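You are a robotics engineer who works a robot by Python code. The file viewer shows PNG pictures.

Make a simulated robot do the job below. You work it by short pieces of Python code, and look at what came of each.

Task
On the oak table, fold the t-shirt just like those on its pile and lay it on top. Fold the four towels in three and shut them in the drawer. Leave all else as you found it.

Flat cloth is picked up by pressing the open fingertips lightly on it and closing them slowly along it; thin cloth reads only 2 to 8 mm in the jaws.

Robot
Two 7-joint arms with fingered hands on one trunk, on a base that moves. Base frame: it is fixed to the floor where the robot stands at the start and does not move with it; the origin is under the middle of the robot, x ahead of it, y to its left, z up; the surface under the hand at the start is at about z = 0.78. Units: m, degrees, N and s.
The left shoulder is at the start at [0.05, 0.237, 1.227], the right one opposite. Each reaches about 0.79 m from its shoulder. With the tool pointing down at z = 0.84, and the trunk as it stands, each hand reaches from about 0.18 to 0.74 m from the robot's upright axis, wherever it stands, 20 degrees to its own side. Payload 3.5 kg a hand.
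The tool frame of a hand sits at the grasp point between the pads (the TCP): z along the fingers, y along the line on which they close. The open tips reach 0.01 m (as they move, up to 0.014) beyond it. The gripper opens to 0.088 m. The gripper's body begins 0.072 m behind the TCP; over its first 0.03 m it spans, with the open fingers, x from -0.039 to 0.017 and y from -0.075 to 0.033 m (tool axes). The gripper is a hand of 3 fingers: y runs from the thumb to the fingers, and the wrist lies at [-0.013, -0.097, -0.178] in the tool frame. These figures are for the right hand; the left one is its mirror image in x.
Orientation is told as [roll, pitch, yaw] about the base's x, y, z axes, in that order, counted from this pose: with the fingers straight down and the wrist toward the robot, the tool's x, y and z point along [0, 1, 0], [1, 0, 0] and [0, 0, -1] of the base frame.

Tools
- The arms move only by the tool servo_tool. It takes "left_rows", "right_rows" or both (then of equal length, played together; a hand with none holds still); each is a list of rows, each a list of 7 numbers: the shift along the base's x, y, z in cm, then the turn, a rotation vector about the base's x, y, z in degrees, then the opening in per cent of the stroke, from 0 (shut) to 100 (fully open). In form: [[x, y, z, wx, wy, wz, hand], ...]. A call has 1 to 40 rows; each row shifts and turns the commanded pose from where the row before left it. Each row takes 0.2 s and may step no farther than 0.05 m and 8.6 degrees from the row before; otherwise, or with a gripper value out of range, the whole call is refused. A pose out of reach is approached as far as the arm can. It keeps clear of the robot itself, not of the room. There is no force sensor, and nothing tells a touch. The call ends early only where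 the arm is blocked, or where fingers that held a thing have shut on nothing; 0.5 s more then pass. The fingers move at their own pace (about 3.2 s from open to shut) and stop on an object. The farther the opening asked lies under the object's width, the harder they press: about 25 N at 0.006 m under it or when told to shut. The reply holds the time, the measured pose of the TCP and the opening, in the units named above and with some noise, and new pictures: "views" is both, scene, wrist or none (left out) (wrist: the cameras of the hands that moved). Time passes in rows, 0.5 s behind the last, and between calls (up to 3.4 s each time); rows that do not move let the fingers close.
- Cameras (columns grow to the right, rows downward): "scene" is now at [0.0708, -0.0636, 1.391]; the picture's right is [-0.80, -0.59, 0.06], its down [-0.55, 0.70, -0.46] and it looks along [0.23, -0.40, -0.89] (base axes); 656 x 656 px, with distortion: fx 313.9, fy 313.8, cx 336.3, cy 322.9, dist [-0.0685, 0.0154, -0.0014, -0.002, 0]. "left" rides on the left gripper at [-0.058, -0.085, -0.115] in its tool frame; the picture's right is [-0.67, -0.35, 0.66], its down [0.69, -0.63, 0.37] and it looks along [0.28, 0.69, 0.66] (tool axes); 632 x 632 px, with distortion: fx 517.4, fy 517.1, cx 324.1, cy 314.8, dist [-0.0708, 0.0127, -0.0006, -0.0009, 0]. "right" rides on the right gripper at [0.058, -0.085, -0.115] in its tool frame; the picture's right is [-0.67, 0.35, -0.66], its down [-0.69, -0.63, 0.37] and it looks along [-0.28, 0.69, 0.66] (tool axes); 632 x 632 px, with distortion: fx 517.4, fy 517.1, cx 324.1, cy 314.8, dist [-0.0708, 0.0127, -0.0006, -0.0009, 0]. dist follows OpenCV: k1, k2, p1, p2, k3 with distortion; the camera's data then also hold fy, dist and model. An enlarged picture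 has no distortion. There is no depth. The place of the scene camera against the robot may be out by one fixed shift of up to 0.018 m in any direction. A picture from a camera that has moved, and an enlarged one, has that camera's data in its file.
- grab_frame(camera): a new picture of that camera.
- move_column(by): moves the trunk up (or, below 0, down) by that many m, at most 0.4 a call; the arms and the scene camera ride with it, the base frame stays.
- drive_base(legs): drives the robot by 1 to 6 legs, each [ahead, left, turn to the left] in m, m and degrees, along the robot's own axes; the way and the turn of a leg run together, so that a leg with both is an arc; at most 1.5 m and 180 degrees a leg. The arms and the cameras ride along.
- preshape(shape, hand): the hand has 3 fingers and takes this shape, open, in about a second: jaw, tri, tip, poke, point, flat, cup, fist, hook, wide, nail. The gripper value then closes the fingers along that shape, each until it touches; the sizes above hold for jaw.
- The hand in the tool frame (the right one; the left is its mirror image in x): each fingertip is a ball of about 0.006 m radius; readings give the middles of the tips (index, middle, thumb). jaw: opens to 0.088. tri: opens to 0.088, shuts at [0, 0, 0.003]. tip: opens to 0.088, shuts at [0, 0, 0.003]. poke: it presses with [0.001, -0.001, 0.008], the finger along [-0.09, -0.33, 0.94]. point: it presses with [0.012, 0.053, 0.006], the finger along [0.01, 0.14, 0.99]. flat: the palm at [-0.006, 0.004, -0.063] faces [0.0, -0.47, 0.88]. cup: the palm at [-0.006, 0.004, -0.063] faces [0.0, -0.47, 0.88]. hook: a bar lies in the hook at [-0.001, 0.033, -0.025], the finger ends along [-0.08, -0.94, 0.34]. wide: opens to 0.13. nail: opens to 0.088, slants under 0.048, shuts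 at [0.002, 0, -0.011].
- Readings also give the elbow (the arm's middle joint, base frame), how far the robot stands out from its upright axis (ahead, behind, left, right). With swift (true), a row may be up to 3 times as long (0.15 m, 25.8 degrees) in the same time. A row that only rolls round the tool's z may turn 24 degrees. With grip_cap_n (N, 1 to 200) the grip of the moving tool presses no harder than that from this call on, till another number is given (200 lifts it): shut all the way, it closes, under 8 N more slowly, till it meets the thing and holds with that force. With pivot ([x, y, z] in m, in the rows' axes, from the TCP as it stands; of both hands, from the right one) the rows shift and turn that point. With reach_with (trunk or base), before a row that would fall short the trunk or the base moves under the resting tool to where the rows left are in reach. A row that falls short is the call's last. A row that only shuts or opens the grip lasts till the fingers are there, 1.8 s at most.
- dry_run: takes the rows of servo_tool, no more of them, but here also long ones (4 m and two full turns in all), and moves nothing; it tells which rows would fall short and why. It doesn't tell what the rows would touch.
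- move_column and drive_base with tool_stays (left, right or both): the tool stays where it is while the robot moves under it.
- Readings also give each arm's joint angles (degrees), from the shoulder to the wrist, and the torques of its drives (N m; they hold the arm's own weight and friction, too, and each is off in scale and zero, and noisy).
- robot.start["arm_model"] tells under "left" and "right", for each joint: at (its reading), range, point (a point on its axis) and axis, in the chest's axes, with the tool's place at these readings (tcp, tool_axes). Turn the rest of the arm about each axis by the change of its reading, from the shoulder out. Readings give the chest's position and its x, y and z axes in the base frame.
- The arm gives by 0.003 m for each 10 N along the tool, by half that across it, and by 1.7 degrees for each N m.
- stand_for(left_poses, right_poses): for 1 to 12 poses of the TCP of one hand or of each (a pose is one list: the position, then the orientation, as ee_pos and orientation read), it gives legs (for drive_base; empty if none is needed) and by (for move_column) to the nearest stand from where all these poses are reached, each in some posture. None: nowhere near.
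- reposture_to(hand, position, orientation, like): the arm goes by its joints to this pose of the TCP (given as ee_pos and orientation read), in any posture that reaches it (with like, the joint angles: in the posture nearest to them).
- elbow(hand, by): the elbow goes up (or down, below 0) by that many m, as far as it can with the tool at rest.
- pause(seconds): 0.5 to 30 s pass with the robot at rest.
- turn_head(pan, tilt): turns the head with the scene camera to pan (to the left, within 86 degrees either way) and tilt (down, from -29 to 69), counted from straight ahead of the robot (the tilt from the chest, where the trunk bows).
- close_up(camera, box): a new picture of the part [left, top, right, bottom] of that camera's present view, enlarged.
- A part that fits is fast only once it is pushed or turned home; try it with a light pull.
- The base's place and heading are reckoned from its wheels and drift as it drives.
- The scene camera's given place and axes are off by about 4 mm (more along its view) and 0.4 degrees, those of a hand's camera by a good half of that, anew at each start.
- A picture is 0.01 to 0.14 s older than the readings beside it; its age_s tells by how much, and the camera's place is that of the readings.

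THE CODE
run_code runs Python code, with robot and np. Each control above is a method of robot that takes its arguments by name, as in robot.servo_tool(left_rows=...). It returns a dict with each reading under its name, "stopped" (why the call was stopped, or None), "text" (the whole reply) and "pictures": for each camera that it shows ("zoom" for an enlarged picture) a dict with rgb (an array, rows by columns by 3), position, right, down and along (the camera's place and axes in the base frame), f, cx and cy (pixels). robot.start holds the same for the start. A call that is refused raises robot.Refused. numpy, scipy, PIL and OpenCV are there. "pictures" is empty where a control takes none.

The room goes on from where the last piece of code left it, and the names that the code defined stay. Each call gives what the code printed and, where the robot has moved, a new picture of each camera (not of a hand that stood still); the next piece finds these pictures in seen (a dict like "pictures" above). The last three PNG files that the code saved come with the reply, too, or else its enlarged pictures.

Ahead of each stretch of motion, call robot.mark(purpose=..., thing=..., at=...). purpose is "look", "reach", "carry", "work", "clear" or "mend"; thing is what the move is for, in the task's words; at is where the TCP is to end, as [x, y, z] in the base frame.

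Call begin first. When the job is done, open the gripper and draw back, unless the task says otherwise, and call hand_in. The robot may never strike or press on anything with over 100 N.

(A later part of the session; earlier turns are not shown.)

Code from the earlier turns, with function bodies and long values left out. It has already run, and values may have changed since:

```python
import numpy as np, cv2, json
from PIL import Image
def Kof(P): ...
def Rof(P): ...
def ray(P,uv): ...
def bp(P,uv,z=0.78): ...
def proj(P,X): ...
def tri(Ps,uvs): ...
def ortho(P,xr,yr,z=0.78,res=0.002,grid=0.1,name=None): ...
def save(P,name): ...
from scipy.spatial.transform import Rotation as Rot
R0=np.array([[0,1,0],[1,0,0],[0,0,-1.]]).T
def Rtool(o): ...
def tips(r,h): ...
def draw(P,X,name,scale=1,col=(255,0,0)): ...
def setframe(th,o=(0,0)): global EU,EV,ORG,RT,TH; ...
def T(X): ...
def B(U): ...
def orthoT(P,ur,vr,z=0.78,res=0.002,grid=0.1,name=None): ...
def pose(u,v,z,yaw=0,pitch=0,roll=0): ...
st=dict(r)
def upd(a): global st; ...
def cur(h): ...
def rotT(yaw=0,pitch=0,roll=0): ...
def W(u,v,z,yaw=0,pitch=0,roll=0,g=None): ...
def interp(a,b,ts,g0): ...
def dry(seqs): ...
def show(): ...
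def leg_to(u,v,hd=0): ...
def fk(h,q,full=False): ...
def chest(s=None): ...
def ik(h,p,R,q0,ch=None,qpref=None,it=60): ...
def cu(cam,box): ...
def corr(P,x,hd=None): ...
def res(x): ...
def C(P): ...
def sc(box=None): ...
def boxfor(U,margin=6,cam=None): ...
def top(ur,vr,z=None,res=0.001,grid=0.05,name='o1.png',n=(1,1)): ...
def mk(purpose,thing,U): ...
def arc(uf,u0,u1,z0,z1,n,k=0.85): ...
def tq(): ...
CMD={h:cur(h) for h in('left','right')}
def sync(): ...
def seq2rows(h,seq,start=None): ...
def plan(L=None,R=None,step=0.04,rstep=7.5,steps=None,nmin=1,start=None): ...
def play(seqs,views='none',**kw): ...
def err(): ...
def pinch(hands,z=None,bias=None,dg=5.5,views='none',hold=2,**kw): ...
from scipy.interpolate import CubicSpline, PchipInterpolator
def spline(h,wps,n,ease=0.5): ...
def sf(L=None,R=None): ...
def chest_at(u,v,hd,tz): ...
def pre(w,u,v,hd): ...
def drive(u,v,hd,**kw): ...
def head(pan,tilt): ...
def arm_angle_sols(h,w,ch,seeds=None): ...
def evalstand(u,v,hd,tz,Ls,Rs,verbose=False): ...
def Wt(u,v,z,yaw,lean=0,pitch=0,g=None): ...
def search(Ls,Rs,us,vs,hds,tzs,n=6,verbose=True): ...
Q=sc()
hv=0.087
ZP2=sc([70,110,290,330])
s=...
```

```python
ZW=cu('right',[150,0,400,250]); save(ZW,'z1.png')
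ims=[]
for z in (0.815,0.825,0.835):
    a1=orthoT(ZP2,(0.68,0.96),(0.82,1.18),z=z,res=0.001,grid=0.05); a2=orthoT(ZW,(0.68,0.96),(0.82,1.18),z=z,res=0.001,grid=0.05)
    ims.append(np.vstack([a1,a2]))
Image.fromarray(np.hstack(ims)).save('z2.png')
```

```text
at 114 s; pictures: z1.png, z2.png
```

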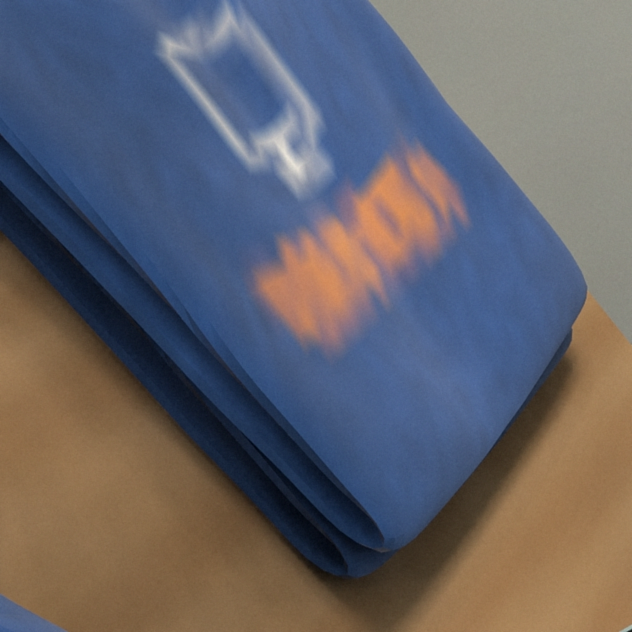

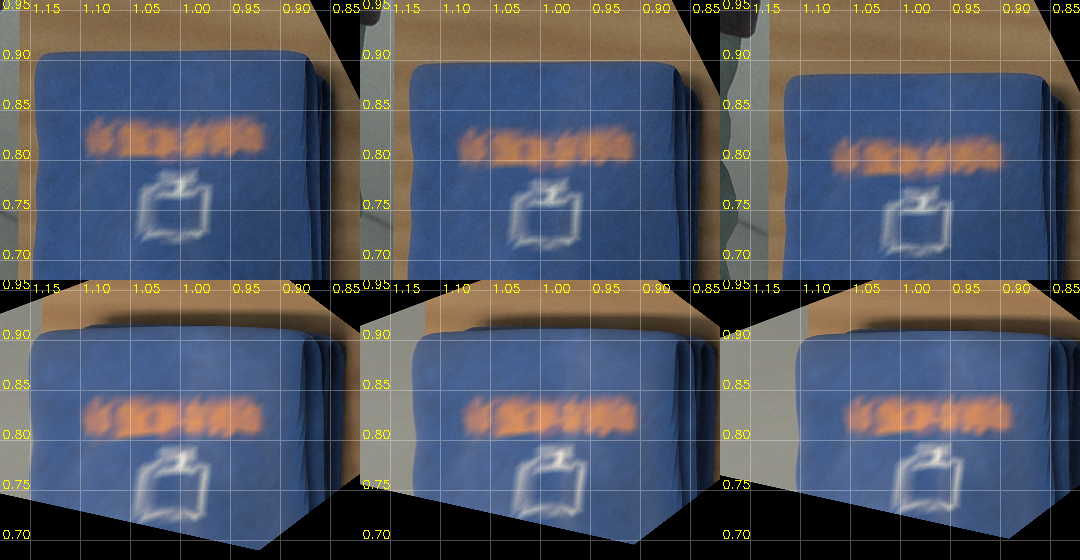

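```python
def mkpath(ln):
    Lw=[(0.697,0.63,0.93),(0.696,0.66,0.875),(0.696,0.682,0.822)]
    return plan(L=[Wt(u,v,z,-90) for u,v,z in Lw],R=[Wt(u+0.207,v,z,90,ln*(i+1)/3) for i,(u,v,z) in enumerate(Lw)],step=0.02)
for ln in (0,6,12):
    s=mkpath(ln)
    if dry(s): break
else: s=None
if s:
    play(s); show()
    top((0.55,1.05),(0.3,0.9),z=0.79,n=(1,1))
```

```text
dry(10): right hand would fall short: row 4, 5, 6, 7, 8, 9, 10 (row 4: the arm is stretched; short by 0.016 m and 0.0 degrees; the last pose is in reach with the trunk moved by -0.15 m; with reach_with the robot looks for a place from which the rows are in reach)
dry(10): right hand would fall short: row 6, 7, 9, 10 (row 6: the arm is stretched; short by 0.006 m and 0.0 degrees; the last pose is in reach with the trunk moved by -0.15 m; with reach_with the robot looks for a place from which the rows are in reach)
dry(10): every row is in reach
left T [0.6958 0.6816 0.8217] rpy [  0.    0.1 -90. ] w 0.0075 elbow [0.457 0.919 0.971] q [66.4, 45.5, -46.2, 90.6, 125.3, -92.1, -28.5]
right T [0.9029 0.68   0.8234] rpy [-12.   -0.1  89.9] w 0.0081 elbow [0.636 0.424 1.044] q [95.1, 4.6, -37.8, 11.5, 95.9, -65.2, -47.8]
base [0.2299 0.4618] 14.8 chest [0.2688 0.4734 1.0796] bow 13.3 travel [-0.16, 0.294] out [0.73, 0.26, 0.46, 0.31] clock 121.2
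at 122 s; pictures: scene, right, left, o1.png
```

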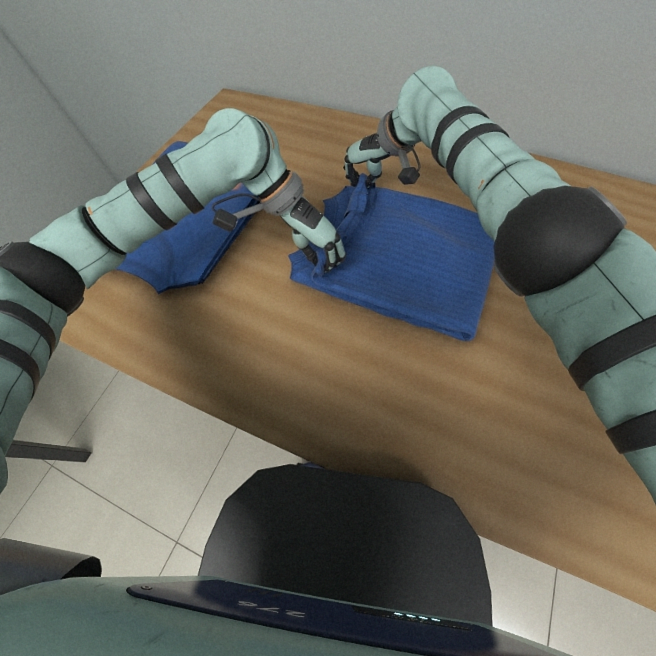

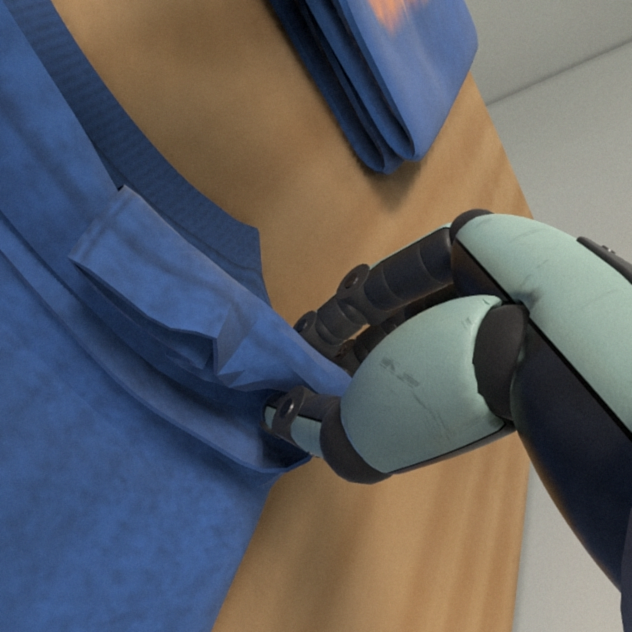

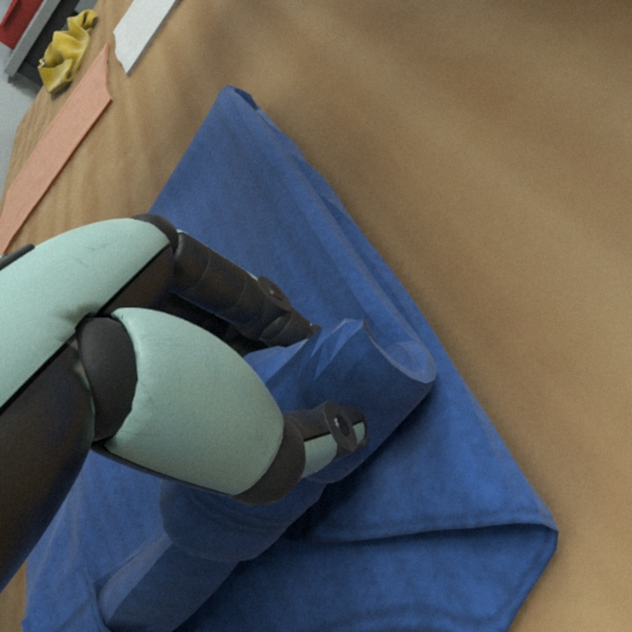

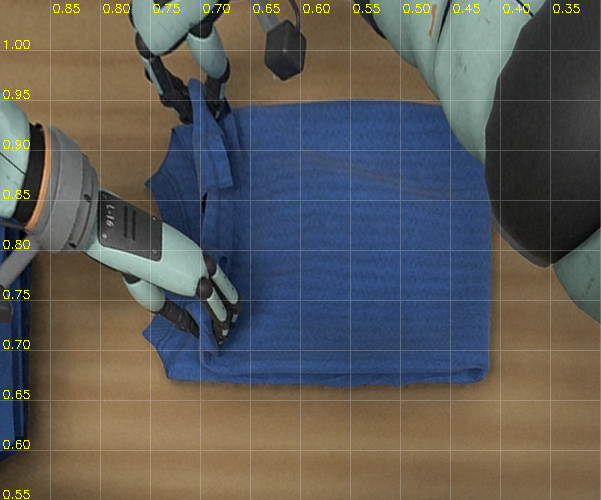

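```python
mk("clear","t-shirt",[0.70,0.76,0.86])
Lw=[Wt(0.696,0.682,0.812,-90),Wt(0.696,0.70,0.815,-90,0,-5,g=45),Wt(0.698,0.745,0.812,-90,0,0,g=45),Wt(0.70,0.75,0.86,-85,0,0,g=55)]
Rw=[Wt(0.903,0.68,0.814,90,14),Wt(0.903,0.70,0.820,90,16,-12,g=45),Wt(0.895,0.745,0.820,85,24,-25,g=45),Wt(0.86,0.72,0.87,85,20,-20,g=55)]
s=plan(L=Lw,R=Rw,steps=[0.01,0.0028,0.012,0.025])
if dry(s):
    play(s); show()
    top((0.55,1.05),(0.3,0.9),z=0.79,n=(1,1))
```

```text
dry(16): every row is in reach
left T [0.6998 0.7486 0.8592] rpy [  0.1  -0.1 -85. ] w 0.0477 elbow [0.435 0.949 0.998] q [67.0, 54.1, -42.4, 89.2, 132.9, -95.6, -29.0]
right T [0.8584 0.7174 0.8713] rpy [-21.3 -20.4  92.3] w 0.0475 elbow [0.659 0.32  0.971] q [77.4, 20.9, -46.0, 64.4, 82.6, -45.6, -25.8]
base [0.2299 0.4618] 14.8 chest [0.2689 0.4735 1.079 ] bow 13.3 travel [-0.16, 0.294] out [0.7, 0.26, 0.5, 0.32] clock 126.5
at 127 s; pictures: scene, right, left, o1.png
```

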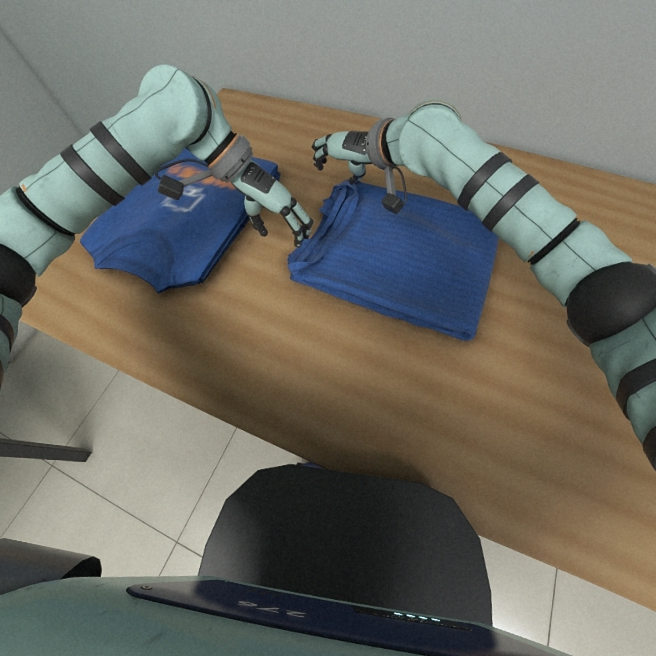

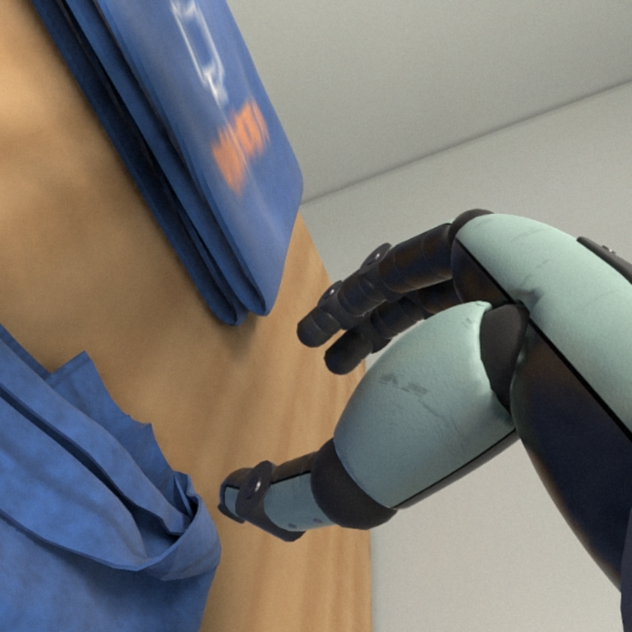

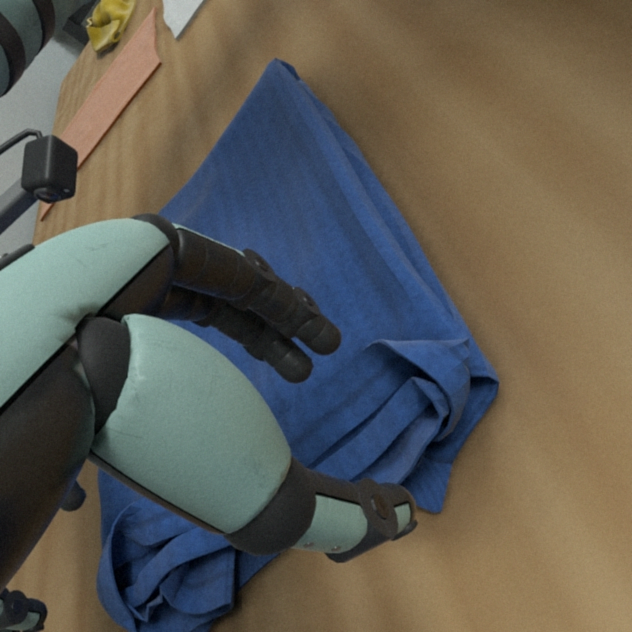

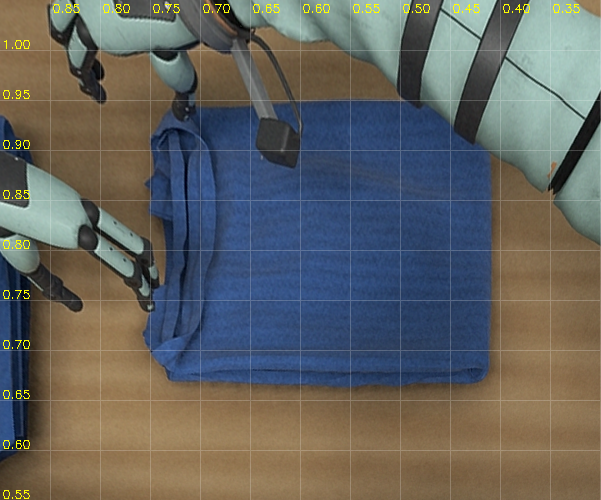

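```python
for yl,yr,ln,pt in ((70,85,0,-15),(75,85,10,-15),(80,90,15,-15),(70,80,0,-25),(60,80,0,-25)):
    print('--',yl,yr,ln,pt); search([Wt(0.70,0.435,0.797,yl,ln,pt),Wt(0.70,0.46,0.95,yl,ln,pt)],[Wt(0.905,0.435,0.797,yr,ln,pt),Wt(0.905,0.46,0.95,yr,ln,pt)],[0.215],[0.05,0.11,0.17,0.23],[20,30,40,50],[-0.07,-0.10,-0.135,-0.17])
print(sf([pose(0.70,0.435,0.797,75,-15)],[pose(0.905,0.435,0.797,85,-15)]))
```

```text
-- 70 85 0 -15
[(23, 0.215, 0.05, 50, -0.17), (20, 0.215, 0.05, 40, -0.17), (18, 0.215, 0.05, 50, -0.135), (17, 0.215, 0.11, 50, -0.17), (15, 0.215, 0.11, 40, -0.135), (12, 0.215, 0.17, 40, -0.1)]
left [0.7  0.44 0.8 ] [  97.    0.  -74.   60.   64. -116.  138.] elbow [0.38 0.42 0.97] 23
left [0.7  0.46 0.95] [ 113.    9.  -68.   63.   82. -125.  134.] elbow [0.38 0.44 1.07] 32
right [0.91 0.44 0.8 ] [ 70.  55. -43.  60. 109. -49. -19.] elbow [0.76 0.05 0.96] 50
right [0.91 0.46 0.95] [ 87.  56. -42.  56. 111. -67.  -6.] elbow [0.76 0.08 1.03] 46
-- 75 85 10 -15
[(22, 0.215, 0.05, 50, -0.17), (20, 0.215, 0.05, 50, -0.135), (19, 0.215, 0.05, 40, -0.135), (17, 0.215, 0.11, 40, -0.1), (14, 0.215, 0.11, 50, -0.135), (14, 0.215, 0.11, 50, -0.17)]
left [0.7  0.44 0.8 ] [  94.    2.  -73.   65.   58. -118.  150.] elbow [0.37 0.43 0.96] 22
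left [0.7  0.46 0.95] [  98.    2.  -47.   69.   59. -137.  139.] elbow [0.38 0.43 0.99] 25
right [0.91 0.44 0.8 ] [ 71.  59. -51.  68.  96. -38. -14.] elbow [0.76 0.03 0.97] 58
right [0.91 0.46 0.95] [ 85.  60. -45.  65. 101. -60.  -4.] elbow [0.77 0.06 1.03] 55
-- 80 90 15 -15
[(19, 0.215, 0.05, 50, -0.135), (17, 0.215, 0.05, 40, -0.135), (16, 0.215, 0.11, 40, -0.1), (16, 0.215, 0.05, 50, -0.17), (14, 0.215, 0.05, 50, -0.1), (12, 0.215, 0.11, 50, -0.135)]
left [0.7  0.44 0.8 ] [  87.   -3.  -74.   55.   49. -110.  153.] elbow [0.36 0.4  0.98] 19
left [0.7  0.46 0.95] [  90.   -1.  -47.   65.   48. -129.  141.] elbow [0.36 0.41 1.01] 22
right [0.91 0.44 0.8 ] [ 67.  52. -52.  58. 102. -36. -33.] elbow [0.74 0.05 0.99] 48
right [0.91 0.46 0.95] [ 81.  55. -47.  60. 101. -55. -17.] elbow [0.75 0.07 1.05] 50
-- 70 80 0 -25
[(21, 0.215, 0.05, 50, -0.17), (21, 0.215, 0.05, 40, -0.135), (20, 0.215, 0.11, 40, -0.1), (16, 0.215, 0.05, 50, -0.135), (15, 0.215, 0.05, 40, -0.17), (14, 0.215, 0.11, 50, -0.17)]
left [0.7  0.44 0.8 ] [  95.   -2.  -76.   61.   55. -121.  143.] elbow [0.38 0.41 0.96] 21
left [0.7  0.46 0.95] [ 111.    8.  -70.   68.   74. -130.  140.] elbow [0.38 0.44 1.05] 31
right [0.91 0.44 0.8 ] [ 65.  60. -47.  68. 106. -29. -20.] elbow [0.76 0.02 0.95] 58
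right [0.91 0.46 0.95] [ 80.  62. -42.  68. 103. -49.  -1.] elbow [0.77 0.04 1.01] 58
-- 60 80 0 -25
[(29, 0.215, 0.05, 40, -0.17), (27, 0.215, 0.11, 40, -0.1), (27, 0.215, 0.05, 50, -0.17), (24, 0.215, 0.05, 40, -0.135), (23, 0.215, 0.05, 50, -0.135), (22, 0.215, 0.11, 40, -0.135)]
left [0.7  0.44 0.8 ] [  85.   18.  -72.   86.   53. -127.  143.] elbow [0.38 0.48 0.93] 29
left [0.7  0.46 0.95] [ 103.   28.  -68.   92.   77. -134.  142.] elbow [0.39 0.51 1.04] 30
right [0.91 0.44 0.8 ] [ 76.  40. -47.  52. 107. -36. -28.] elbow [0.73 0.03 0.94] 42
right [0.91 0.46 0.95] [ 90.  42. -42.  51. 102. -53. -10.] elbow [0.74 0.06 1.01] 41
(array([0.215, 0.225]), np.float64(29.8), -0.1)
at 127 s; pictures: scene
```

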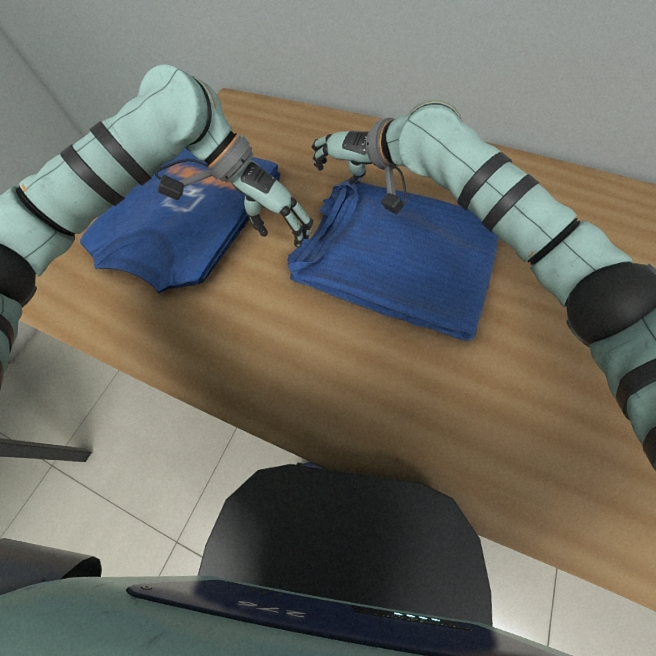

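```python
mk("reach","t-shirt",[0.70,0.43,0.80])
tb=(0.208,0.07,42)
gl=lambda u,v,z,g=None: Wt(u,v,z,72,6,-17,g)
gr=lambda u,v,z,g=None: Wt(u,v,z,85,4,-17,g)
print(evalstand(*tb,-0.135,[gl(0.70,0.43,0.797)],[gr(0.905,0.43,0.797)],True))
Lf=pre(gl(0.695,0.41,0.88,60),*tb); Rf=pre(gr(0.90,0.41,0.88,60),*tb)
s=plan(L=[Wt(0.74,0.68,0.91,-25,0,-5,g=60),Lf],R=[Wt(0.93,0.55,0.91,70,8,-17,g=60),Rf],step=0.04,rstep=8)
if dry(s):
    play(s); show()
```

```text
left [0.7  0.43 0.8 ] [  85.    5.  -74.   66.   56. -121.  151.] elbow [0.38 0.44 0.97] 21
right [0.9  0.43 0.8 ] [ 73.  37. -43.  40. 111. -46. -40.] elbow [0.71 0.07 0.98] 30
21.083995236299643
dry(17): every row is in reach
left T [0.8187 0.5399 0.8798] rpy [ -6.1 -18.6  46.7] w 0.0526 elbow [0.547 0.7   0.977] q [83.9, 3.4, -57.9, 74.2, 59.1, -140.5, 150.8]
right T [0.9998 0.4417 0.8809] rpy [ -4.1 -17.4  58.8] w 0.053 elbow [0.664 0.188 0.994] q [71.1, 45.0, -33.9, 57.7, 100.6, -57.8, -19.6]
base [0.2299 0.4618] 14.8 chest [0.2695 0.4712 1.079 ] bow 13.3 travel [-0.16, 0.294] out [0.78, 0.26, 0.31, 0.45] clock 131.0
at 131 s; pictures: scene, right, left
```

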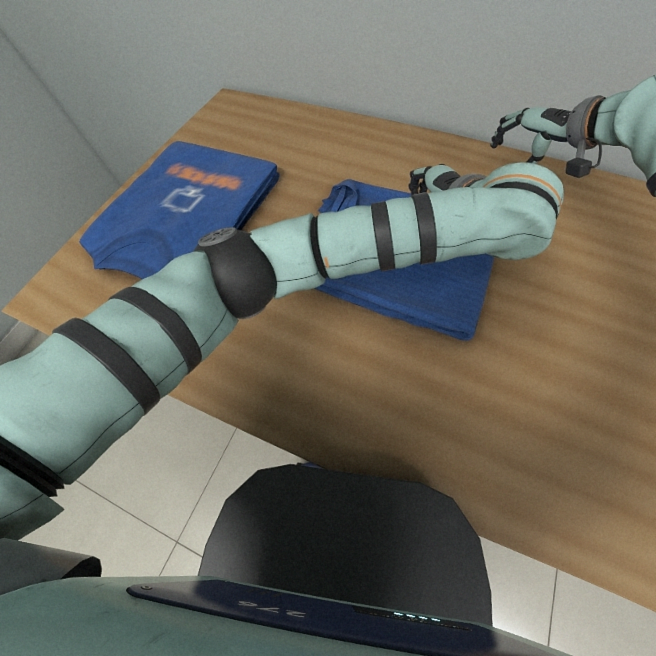

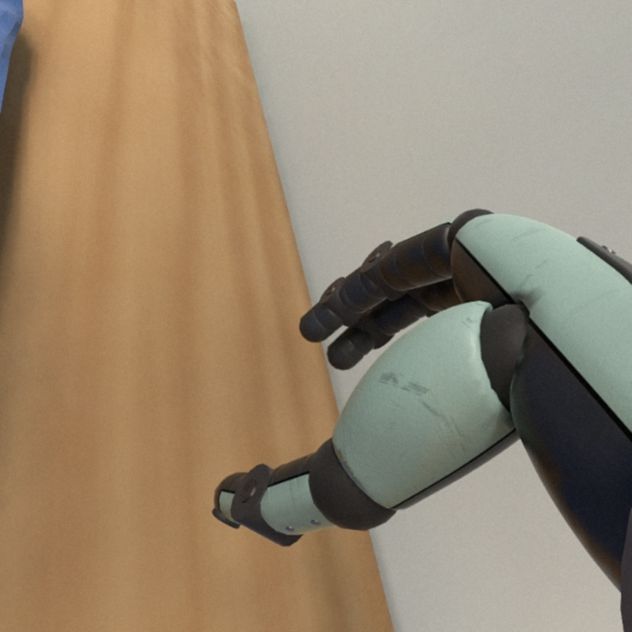

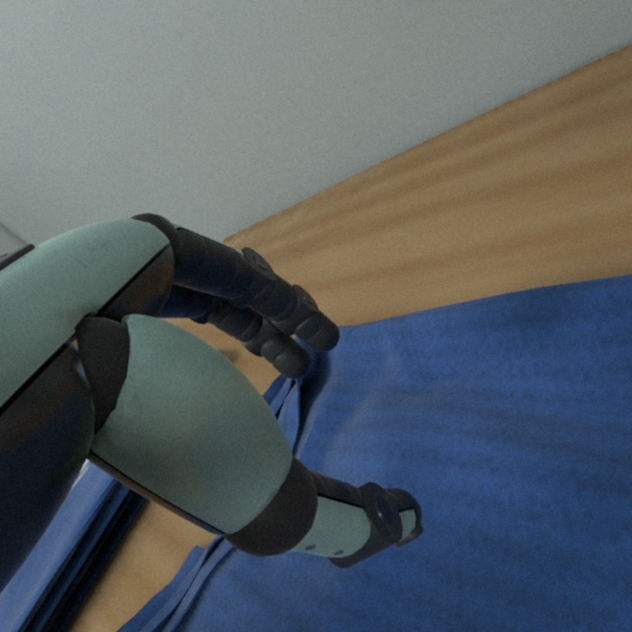

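```python
drive(*tb); show()
top((0.55,1.05),(0.25,0.85),z=0.79,n=(1,1));
```

```text
left T [0.6927 0.4141 0.8799] rpy [ -6.  -18.7  74. ] w 0.0526 elbow [0.377 0.432 0.977] q [83.9, 3.4, -57.9, 74.2, 59.1, -140.4, 150.8]
right T [0.8989 0.4097 0.881 ] rpy [ -4.1 -17.4  86. ] w 0.053 elbow [0.717 0.032 0.994] q [71.1, 45.0, -33.9, 57.7, 100.6, -57.8, -19.6]
base [0.1999 0.0736] 42.0 chest [0.2361 0.1015 1.0791] bow 13.3 travel [-0.161, 0.294] out [0.78, 0.26, 0.31, 0.45] clock 133.9
at 134 s; pictures: scene, right, left, o1.png
```

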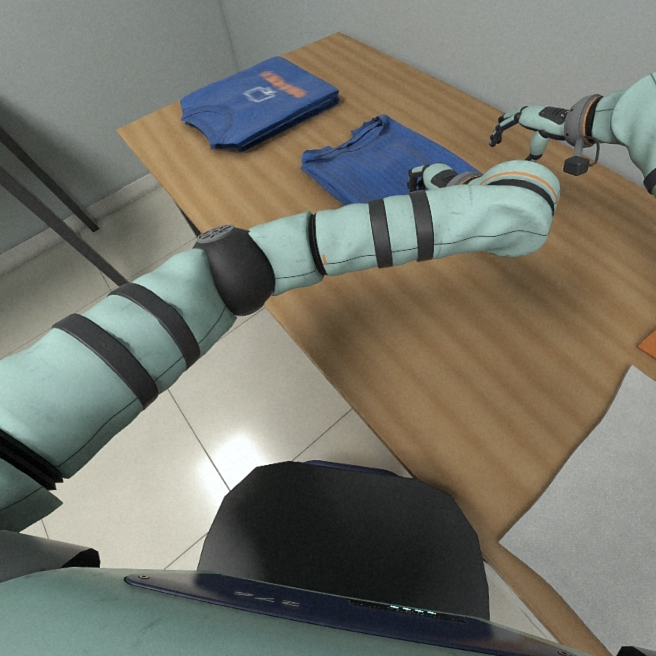

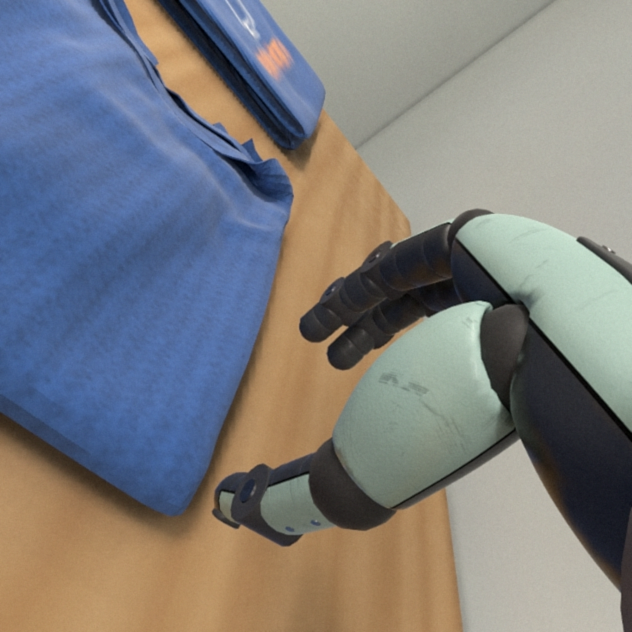

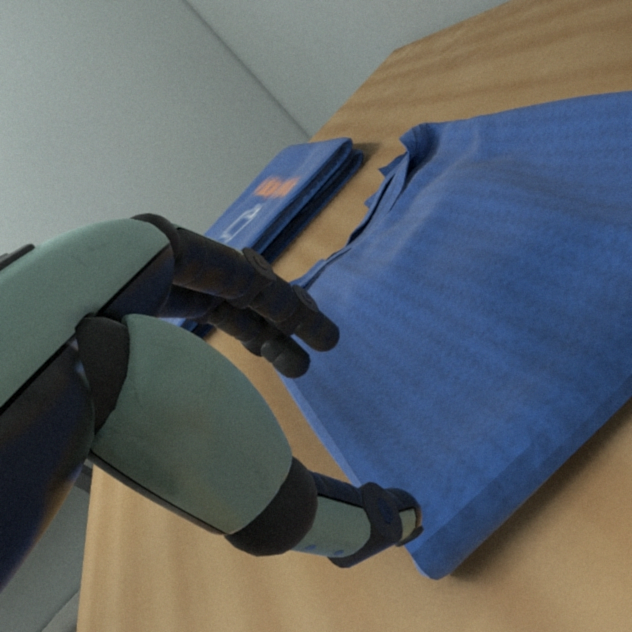

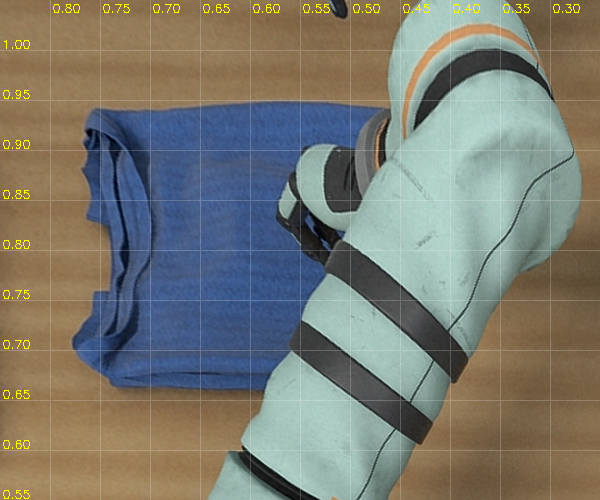

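```python
eL=T(bp(seen['left'],[[436,579],[500,522],[631,398]],0.787)); eR=T(bp(seen['right'],[[172,516],[100,478],[0,412]],0.787)); print(eL,eR)
def at_thumb(U,Rw,g):
    """pose whose thumb tip centre is at table point U with opening g"""
    Rm=Rw.as_matrix()@R0; return (B(U)-Rm@np.array([0,-(0.088*g/200+0.006),0.003]),Rw,g)
RL=gl(0,0,0)[1]; RR=gr(0,0,0)[1]
ul=eL[0,0]+0.022; vl=eL[1,1]; ur_=eR[0,0]-0.026; vr=eR[1,1]; print(ul,vl,ur_,vr)
s=plan(L=[at_thumb([ul,vl-0.014,0.815],RL,48),at_thumb([ul,vl-0.013,0.7865],RL,48)],R=[at_thumb([ur_,vr-0.014,0.815],RR,48),at_thumb([ur_,vr-0.013,0.7865],RR,48)],steps=[0.025,0.009])
if dry(s):
    play(s); err(); show()
```

```text
[[0.6629 0.4252 0.787 ]
 [0.6968 0.4205 0.787 ]
 [0.7656 0.4119 0.787 ]] [[0.9239 0.424  0.787 ]
 [0.8888 0.4195 0.787 ]
 [0.8452 0.4179 0.787 ]]
0.6848582121086526 0.42048121318558235 0.8979474322976936 0.4195321394260303
dry(7): every row is in reach
left cmd [0.6914 0.4313 0.798 ] meas-cmd mm [-0.7  0.3  0.4] deg [-0.1 -0.   0.1] w 0.0418 tq [15.45, 0.47, 5.47, 0.75] tipz [0.8045 0.8024 0.7877]
right cmd [0.8994 0.4315 0.7974] meas-cmd mm [0.3 0.5 1.1] deg [ 0.1  0.1 -0.2] w 0.0416 tq [16.05, 3.21, 2.19, 2.36] tipz [0.8033 0.8047 0.7884]
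left T [0.6907 0.4316 0.7984] rpy [ -6.1 -18.7  73.9] w 0.0418 elbow [0.366 0.436 0.957] q [80.4, 4.6, -68.0, 68.0, 50.6, -123.5, 148.3]
right T [0.8997 0.432  0.7985] rpy [ -4.1 -17.4  86. ] w 0.0416 elbow [0.692 0.074 0.967] q [70.2, 34.2, -31.3, 40.8, 100.7, -51.5, -37.1]
base [0.1998 0.0738] 42.0 chest [0.2348 0.1021 1.0796] bow 13.2 travel [-0.161, 0.294] out [0.8, 0.26, 0.31, 0.4] clock 135.7
at 136 s; pictures: scene, right, left
```

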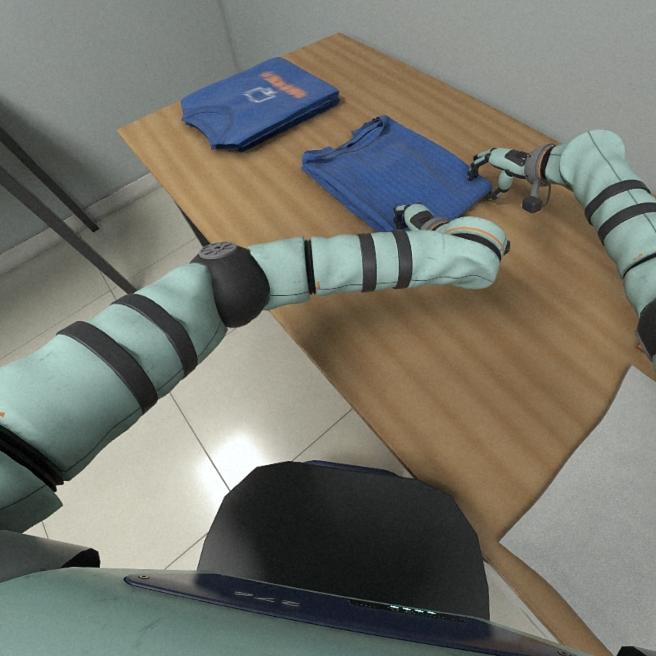

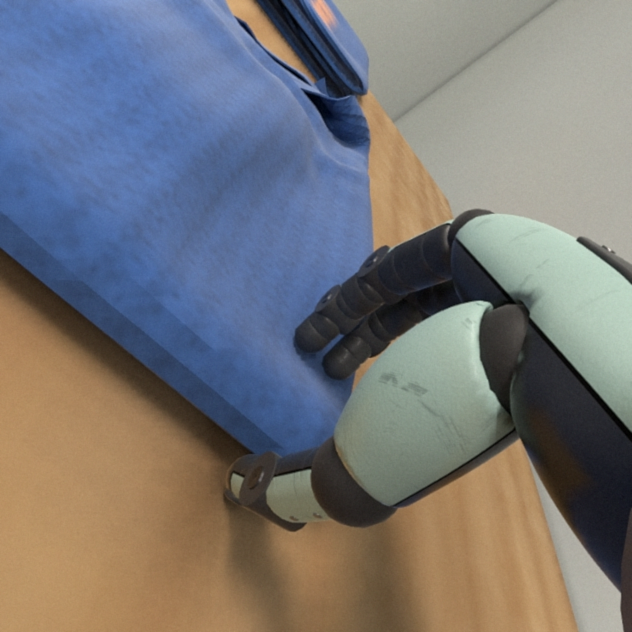

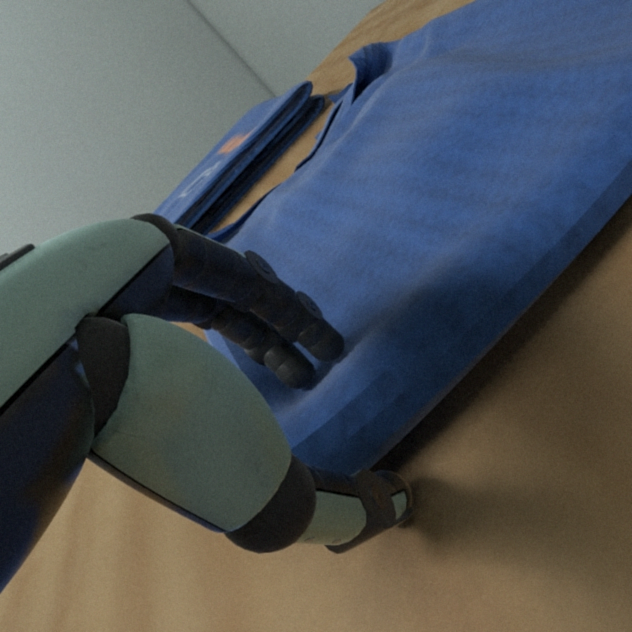

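```python
n=9; s={}
for h,u,v,Rw in (('left',ul,vl-0.013,RL),('right',ur_,vr-0.013,RR)):
    y=(Rw.as_matrix()@R0)[:,1]@RT; y[2]=0; y/=np.linalg.norm(y)
    s[h]=[at_thumb(np.array([u,v,0.7865])+y*0.038*t,Rw,48*(1-t)) for t in np.arange(1,n+1)/n]; s[h]+=[s[h][-1]]*2
if dry(s):
    play(s); err()
    if min(st['left_width'],st['right_width'])>0.003:
        mk("carry","t-shirt",[0.88,1.01,0.84])
        s=plan(L=[(CMD['left'][0]+B([0,0.008,0.05]),RL,0)],R=[(CMD['right'][0]+B([0,0.008,0.05]),RR,0)],step=0.015)
        play(s); err()
```

```text
dry(11): every row is in reach
left cmd [0.6964 0.4486 0.7913] meas-cmd mm [-0.9 -0.5  2.7] deg [ 0.1 -0.1 -0. ] w 0.011 tq [11.84, 3.08, 4.12, -0.45] tipz [0.7948 0.7945 0.7926]
right cmd [0.9005 0.4493 0.7911] meas-cmd mm [-0.3 -0.2  4.1] deg [ 0.4  0.  -0.2] w 0.015 tq [12.54, 1.76, 0.03, 0.88] tipz [0.796  0.7969 0.7963]
left cmd [0.6964 0.4566 0.8413] meas-cmd mm [ 0.1  0.6 -0.4] deg [-0.2 -0.   0.1] w 0.007 tq [16.01, 2.07, 5.95, 0.93] tipz [0.842  0.8404 0.8376]
right cmd [0.9005 0.4573 0.8411] meas-cmd mm [-0.9  0.9 -0.9] deg [ 0.1  0.1 -0.2] w 0.0099 tq [18.18, 3.59, 2.71, 3.03] tipz [0.8411 0.8409 0.839 ]
at 140 s; pictures: scene, right, left
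```

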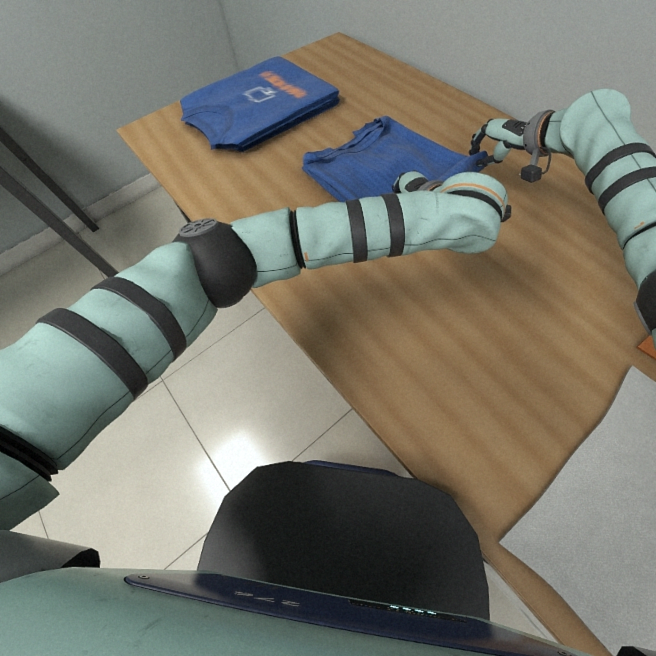

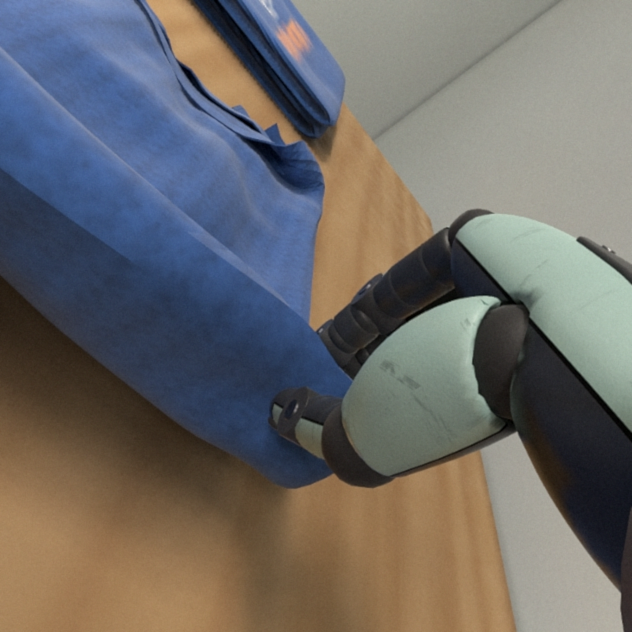

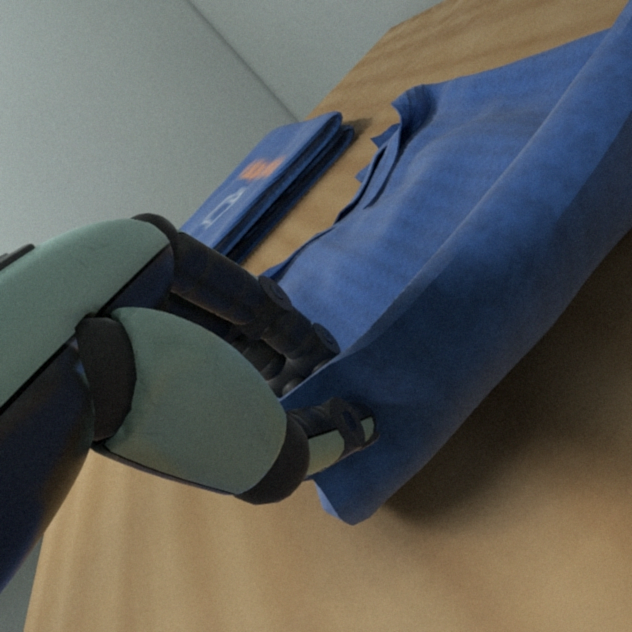

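```python
def pairpath(keys,n,base=None,ease=0.5):
    """both hands as one rigid pair: keys [u,v,z,turn,pitch] of the midpoint; base=(c0,offsets,rots) from pairbase()"""
    c0,off,rots,k0=base; A=np.array([k0]+[list(k) for k in keys],float)
    f=PchipInterpolator(np.linspace(0,1,len(A)),A); t=np.arange(1,n+1)/n; t=(1-ease)*t+ease*(3*t**2-2*t**3); s={'left':[],'right':[]}
    ax=off['left']/np.linalg.norm(off['left'])
    for k in f(t):
        Rz=Rot.from_euler('z',k[3],degrees=True); Rp=Rot.from_rotvec(ax*np.radians(k[4]))
        for h in s: s[h].append((B(k[:3])+Rz.apply(off[h]),Rz*Rp*rots[h],None))
    return s
def pairbase():
    c=(CMD['left'][0]+CMD['right'][0])/2
    return c,{h:CMD[h][0]-c for h in CMD},{h:CMD[h][1] for h in CMD},list(T(c))+[0,0]
pb=pairbase(); print(pb[3])
s=pairpath([[0.795,0.49,0.95,0,0],[0.775,0.525,1.05,-6,-3],[0.73,0.53,1.13,-25,-6],[0.66,0.50,1.175,-56,-8]],24,pb)
if dry(s):
    play(s); show()
```

```text
[np.float64(0.7984911147859817), np.float64(0.45694851861662933), np.float64(0.8411981294982449), 0, 0]
dry(24): every row is in reach
left T [0.6024 0.585  1.1749] rpy [ -3.8 -26.3  17.2] w 0.0062 elbow [0.231 0.597 1.094] q [90.0, 49.1, -24.5, 93.2, 86.7, -92.0, 55.2]
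right T [0.7154 0.4168 1.1739] rpy [ -3.9 -25.4  30.4] w 0.0075 elbow [0.691 0.086 1.203] q [116.4, 48.0, -61.1, 96.5, 93.0, -127.6, 118.7]
base [0.1998 0.0738] 42.0 chest [0.2346 0.1038 1.0794] bow 13.3 travel [-0.161, 0.294] out [0.67, 0.26, 0.45, 0.38] clock 146.3
at 146 s; pictures: scene, right, left
```

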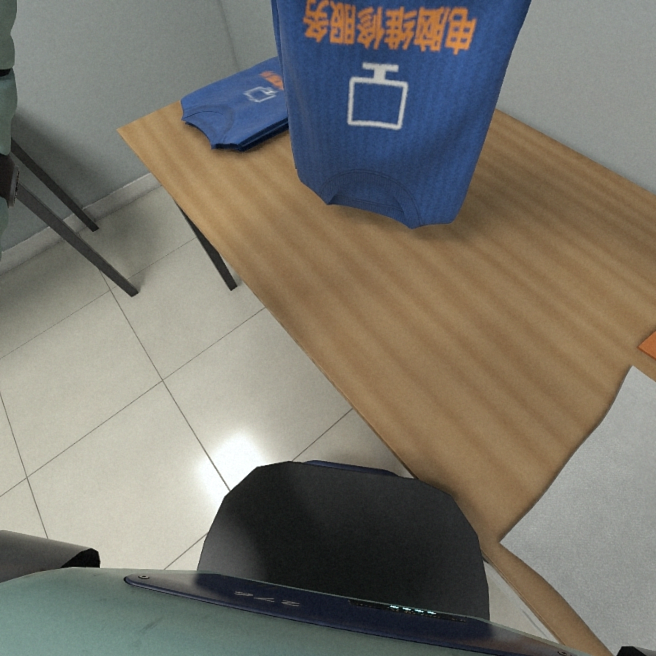

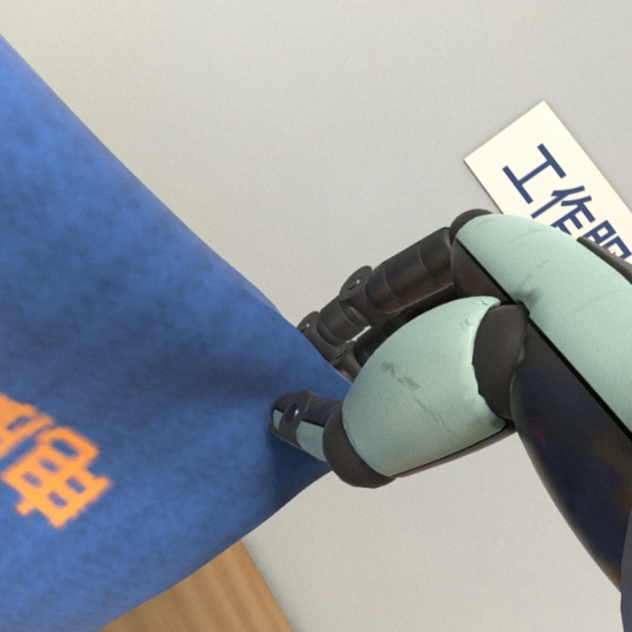

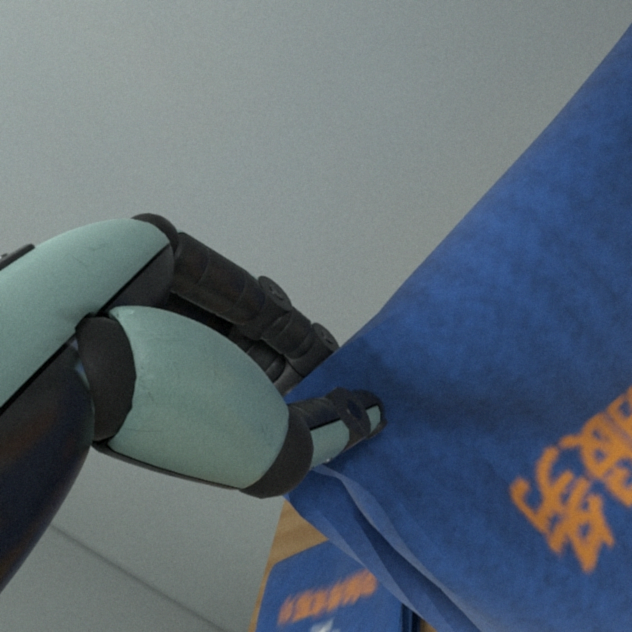

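```python
mk("look","pile",[0.66,0.50,1.175])
a=head(45,32); Q=sc(); 
orthoT(Q,(-0.6,0.8),(0.3,2.0),z=0.0,res=0.003,grid=0.2,name='o1.png');
```

```text
at 148 s; pictures: scene, o1.png
```

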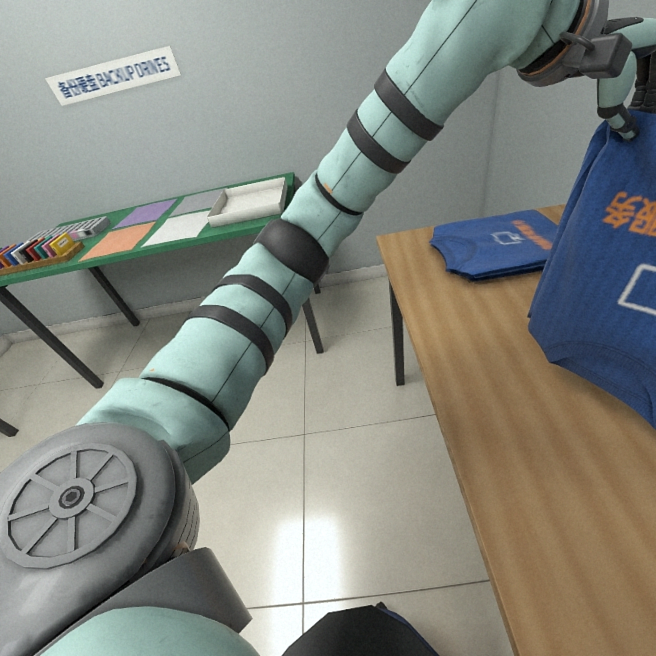

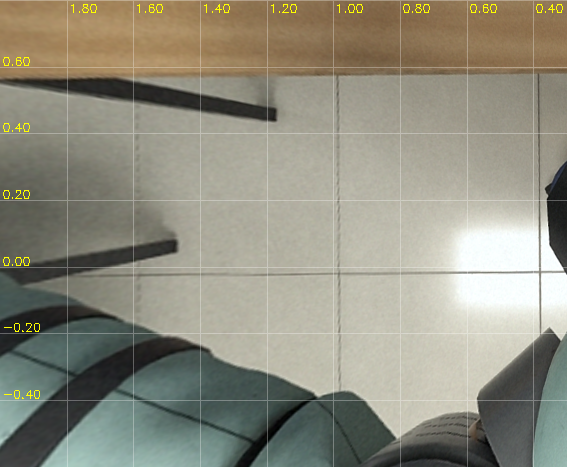

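```python
mk("carry","t-shirt",[0.88,1.01,0.84])
tb=(0.06,0.90,8)
cT=T(pre(W(0.53,1.015,1.18),*tb)[0]); print(cT)
pb=pairbase(); s=pairpath([[cT[0],cT[1],1.18,0,0]],7,pb)
if dry(s):
    play(s); head(8,38); show()
    if st['stands out'][2]<0.55:
        drive(*tb); show()
```

```text
[0.5254 0.4317 1.18  ]
dry(7): every row is in reach
left T [0.467  0.5166 1.1794] rpy [ -3.7 -26.3  17. ] w 0.0062 elbow [0.117 0.617 1.117] q [84.2, 71.1, -17.4, 123.7, 104.9, -97.5, 75.6]
right T [0.5802 0.3488 1.1792] rpy [ -3.6 -25.1  29.8] w 0.0075 elbow [0.635 0.054 1.305] q [142.0, 51.1, -78.0, 117.3, 125.2, -135.3, 151.5]
base [0.1998 0.0738] 42.0 chest [0.2338 0.1038 1.0783] bow 13.3 travel [-0.161, 0.294] out [0.53, 0.26, 0.54, 0.36] clock 151.7
left T [0.5363 1.1065 1.1792] rpy [ -3.7 -26.3 -18.2] w 0.0037 elbow [0.308 1.389 1.117] q [84.2, 71.1, -17.3, 123.7, 104.8, -97.4, 75.5]
right T [0.5325 0.9041 1.1792] rpy [ -3.6 -25.1  -5.2] w 0.0055 elbow [0.409 0.631 1.305] q [142.0, 51.1, -78.0, 117.3, 125.2, -135.3, 151.5]
base [0.0691 0.8992] 7.0 chest [0.1081 0.9027 1.0783] bow 13.3 travel [-0.16, 0.294] out [0.53, 0.26, 0.54, 0.36] clock 156.9
at 157 s; pictures: scene, right, left
```

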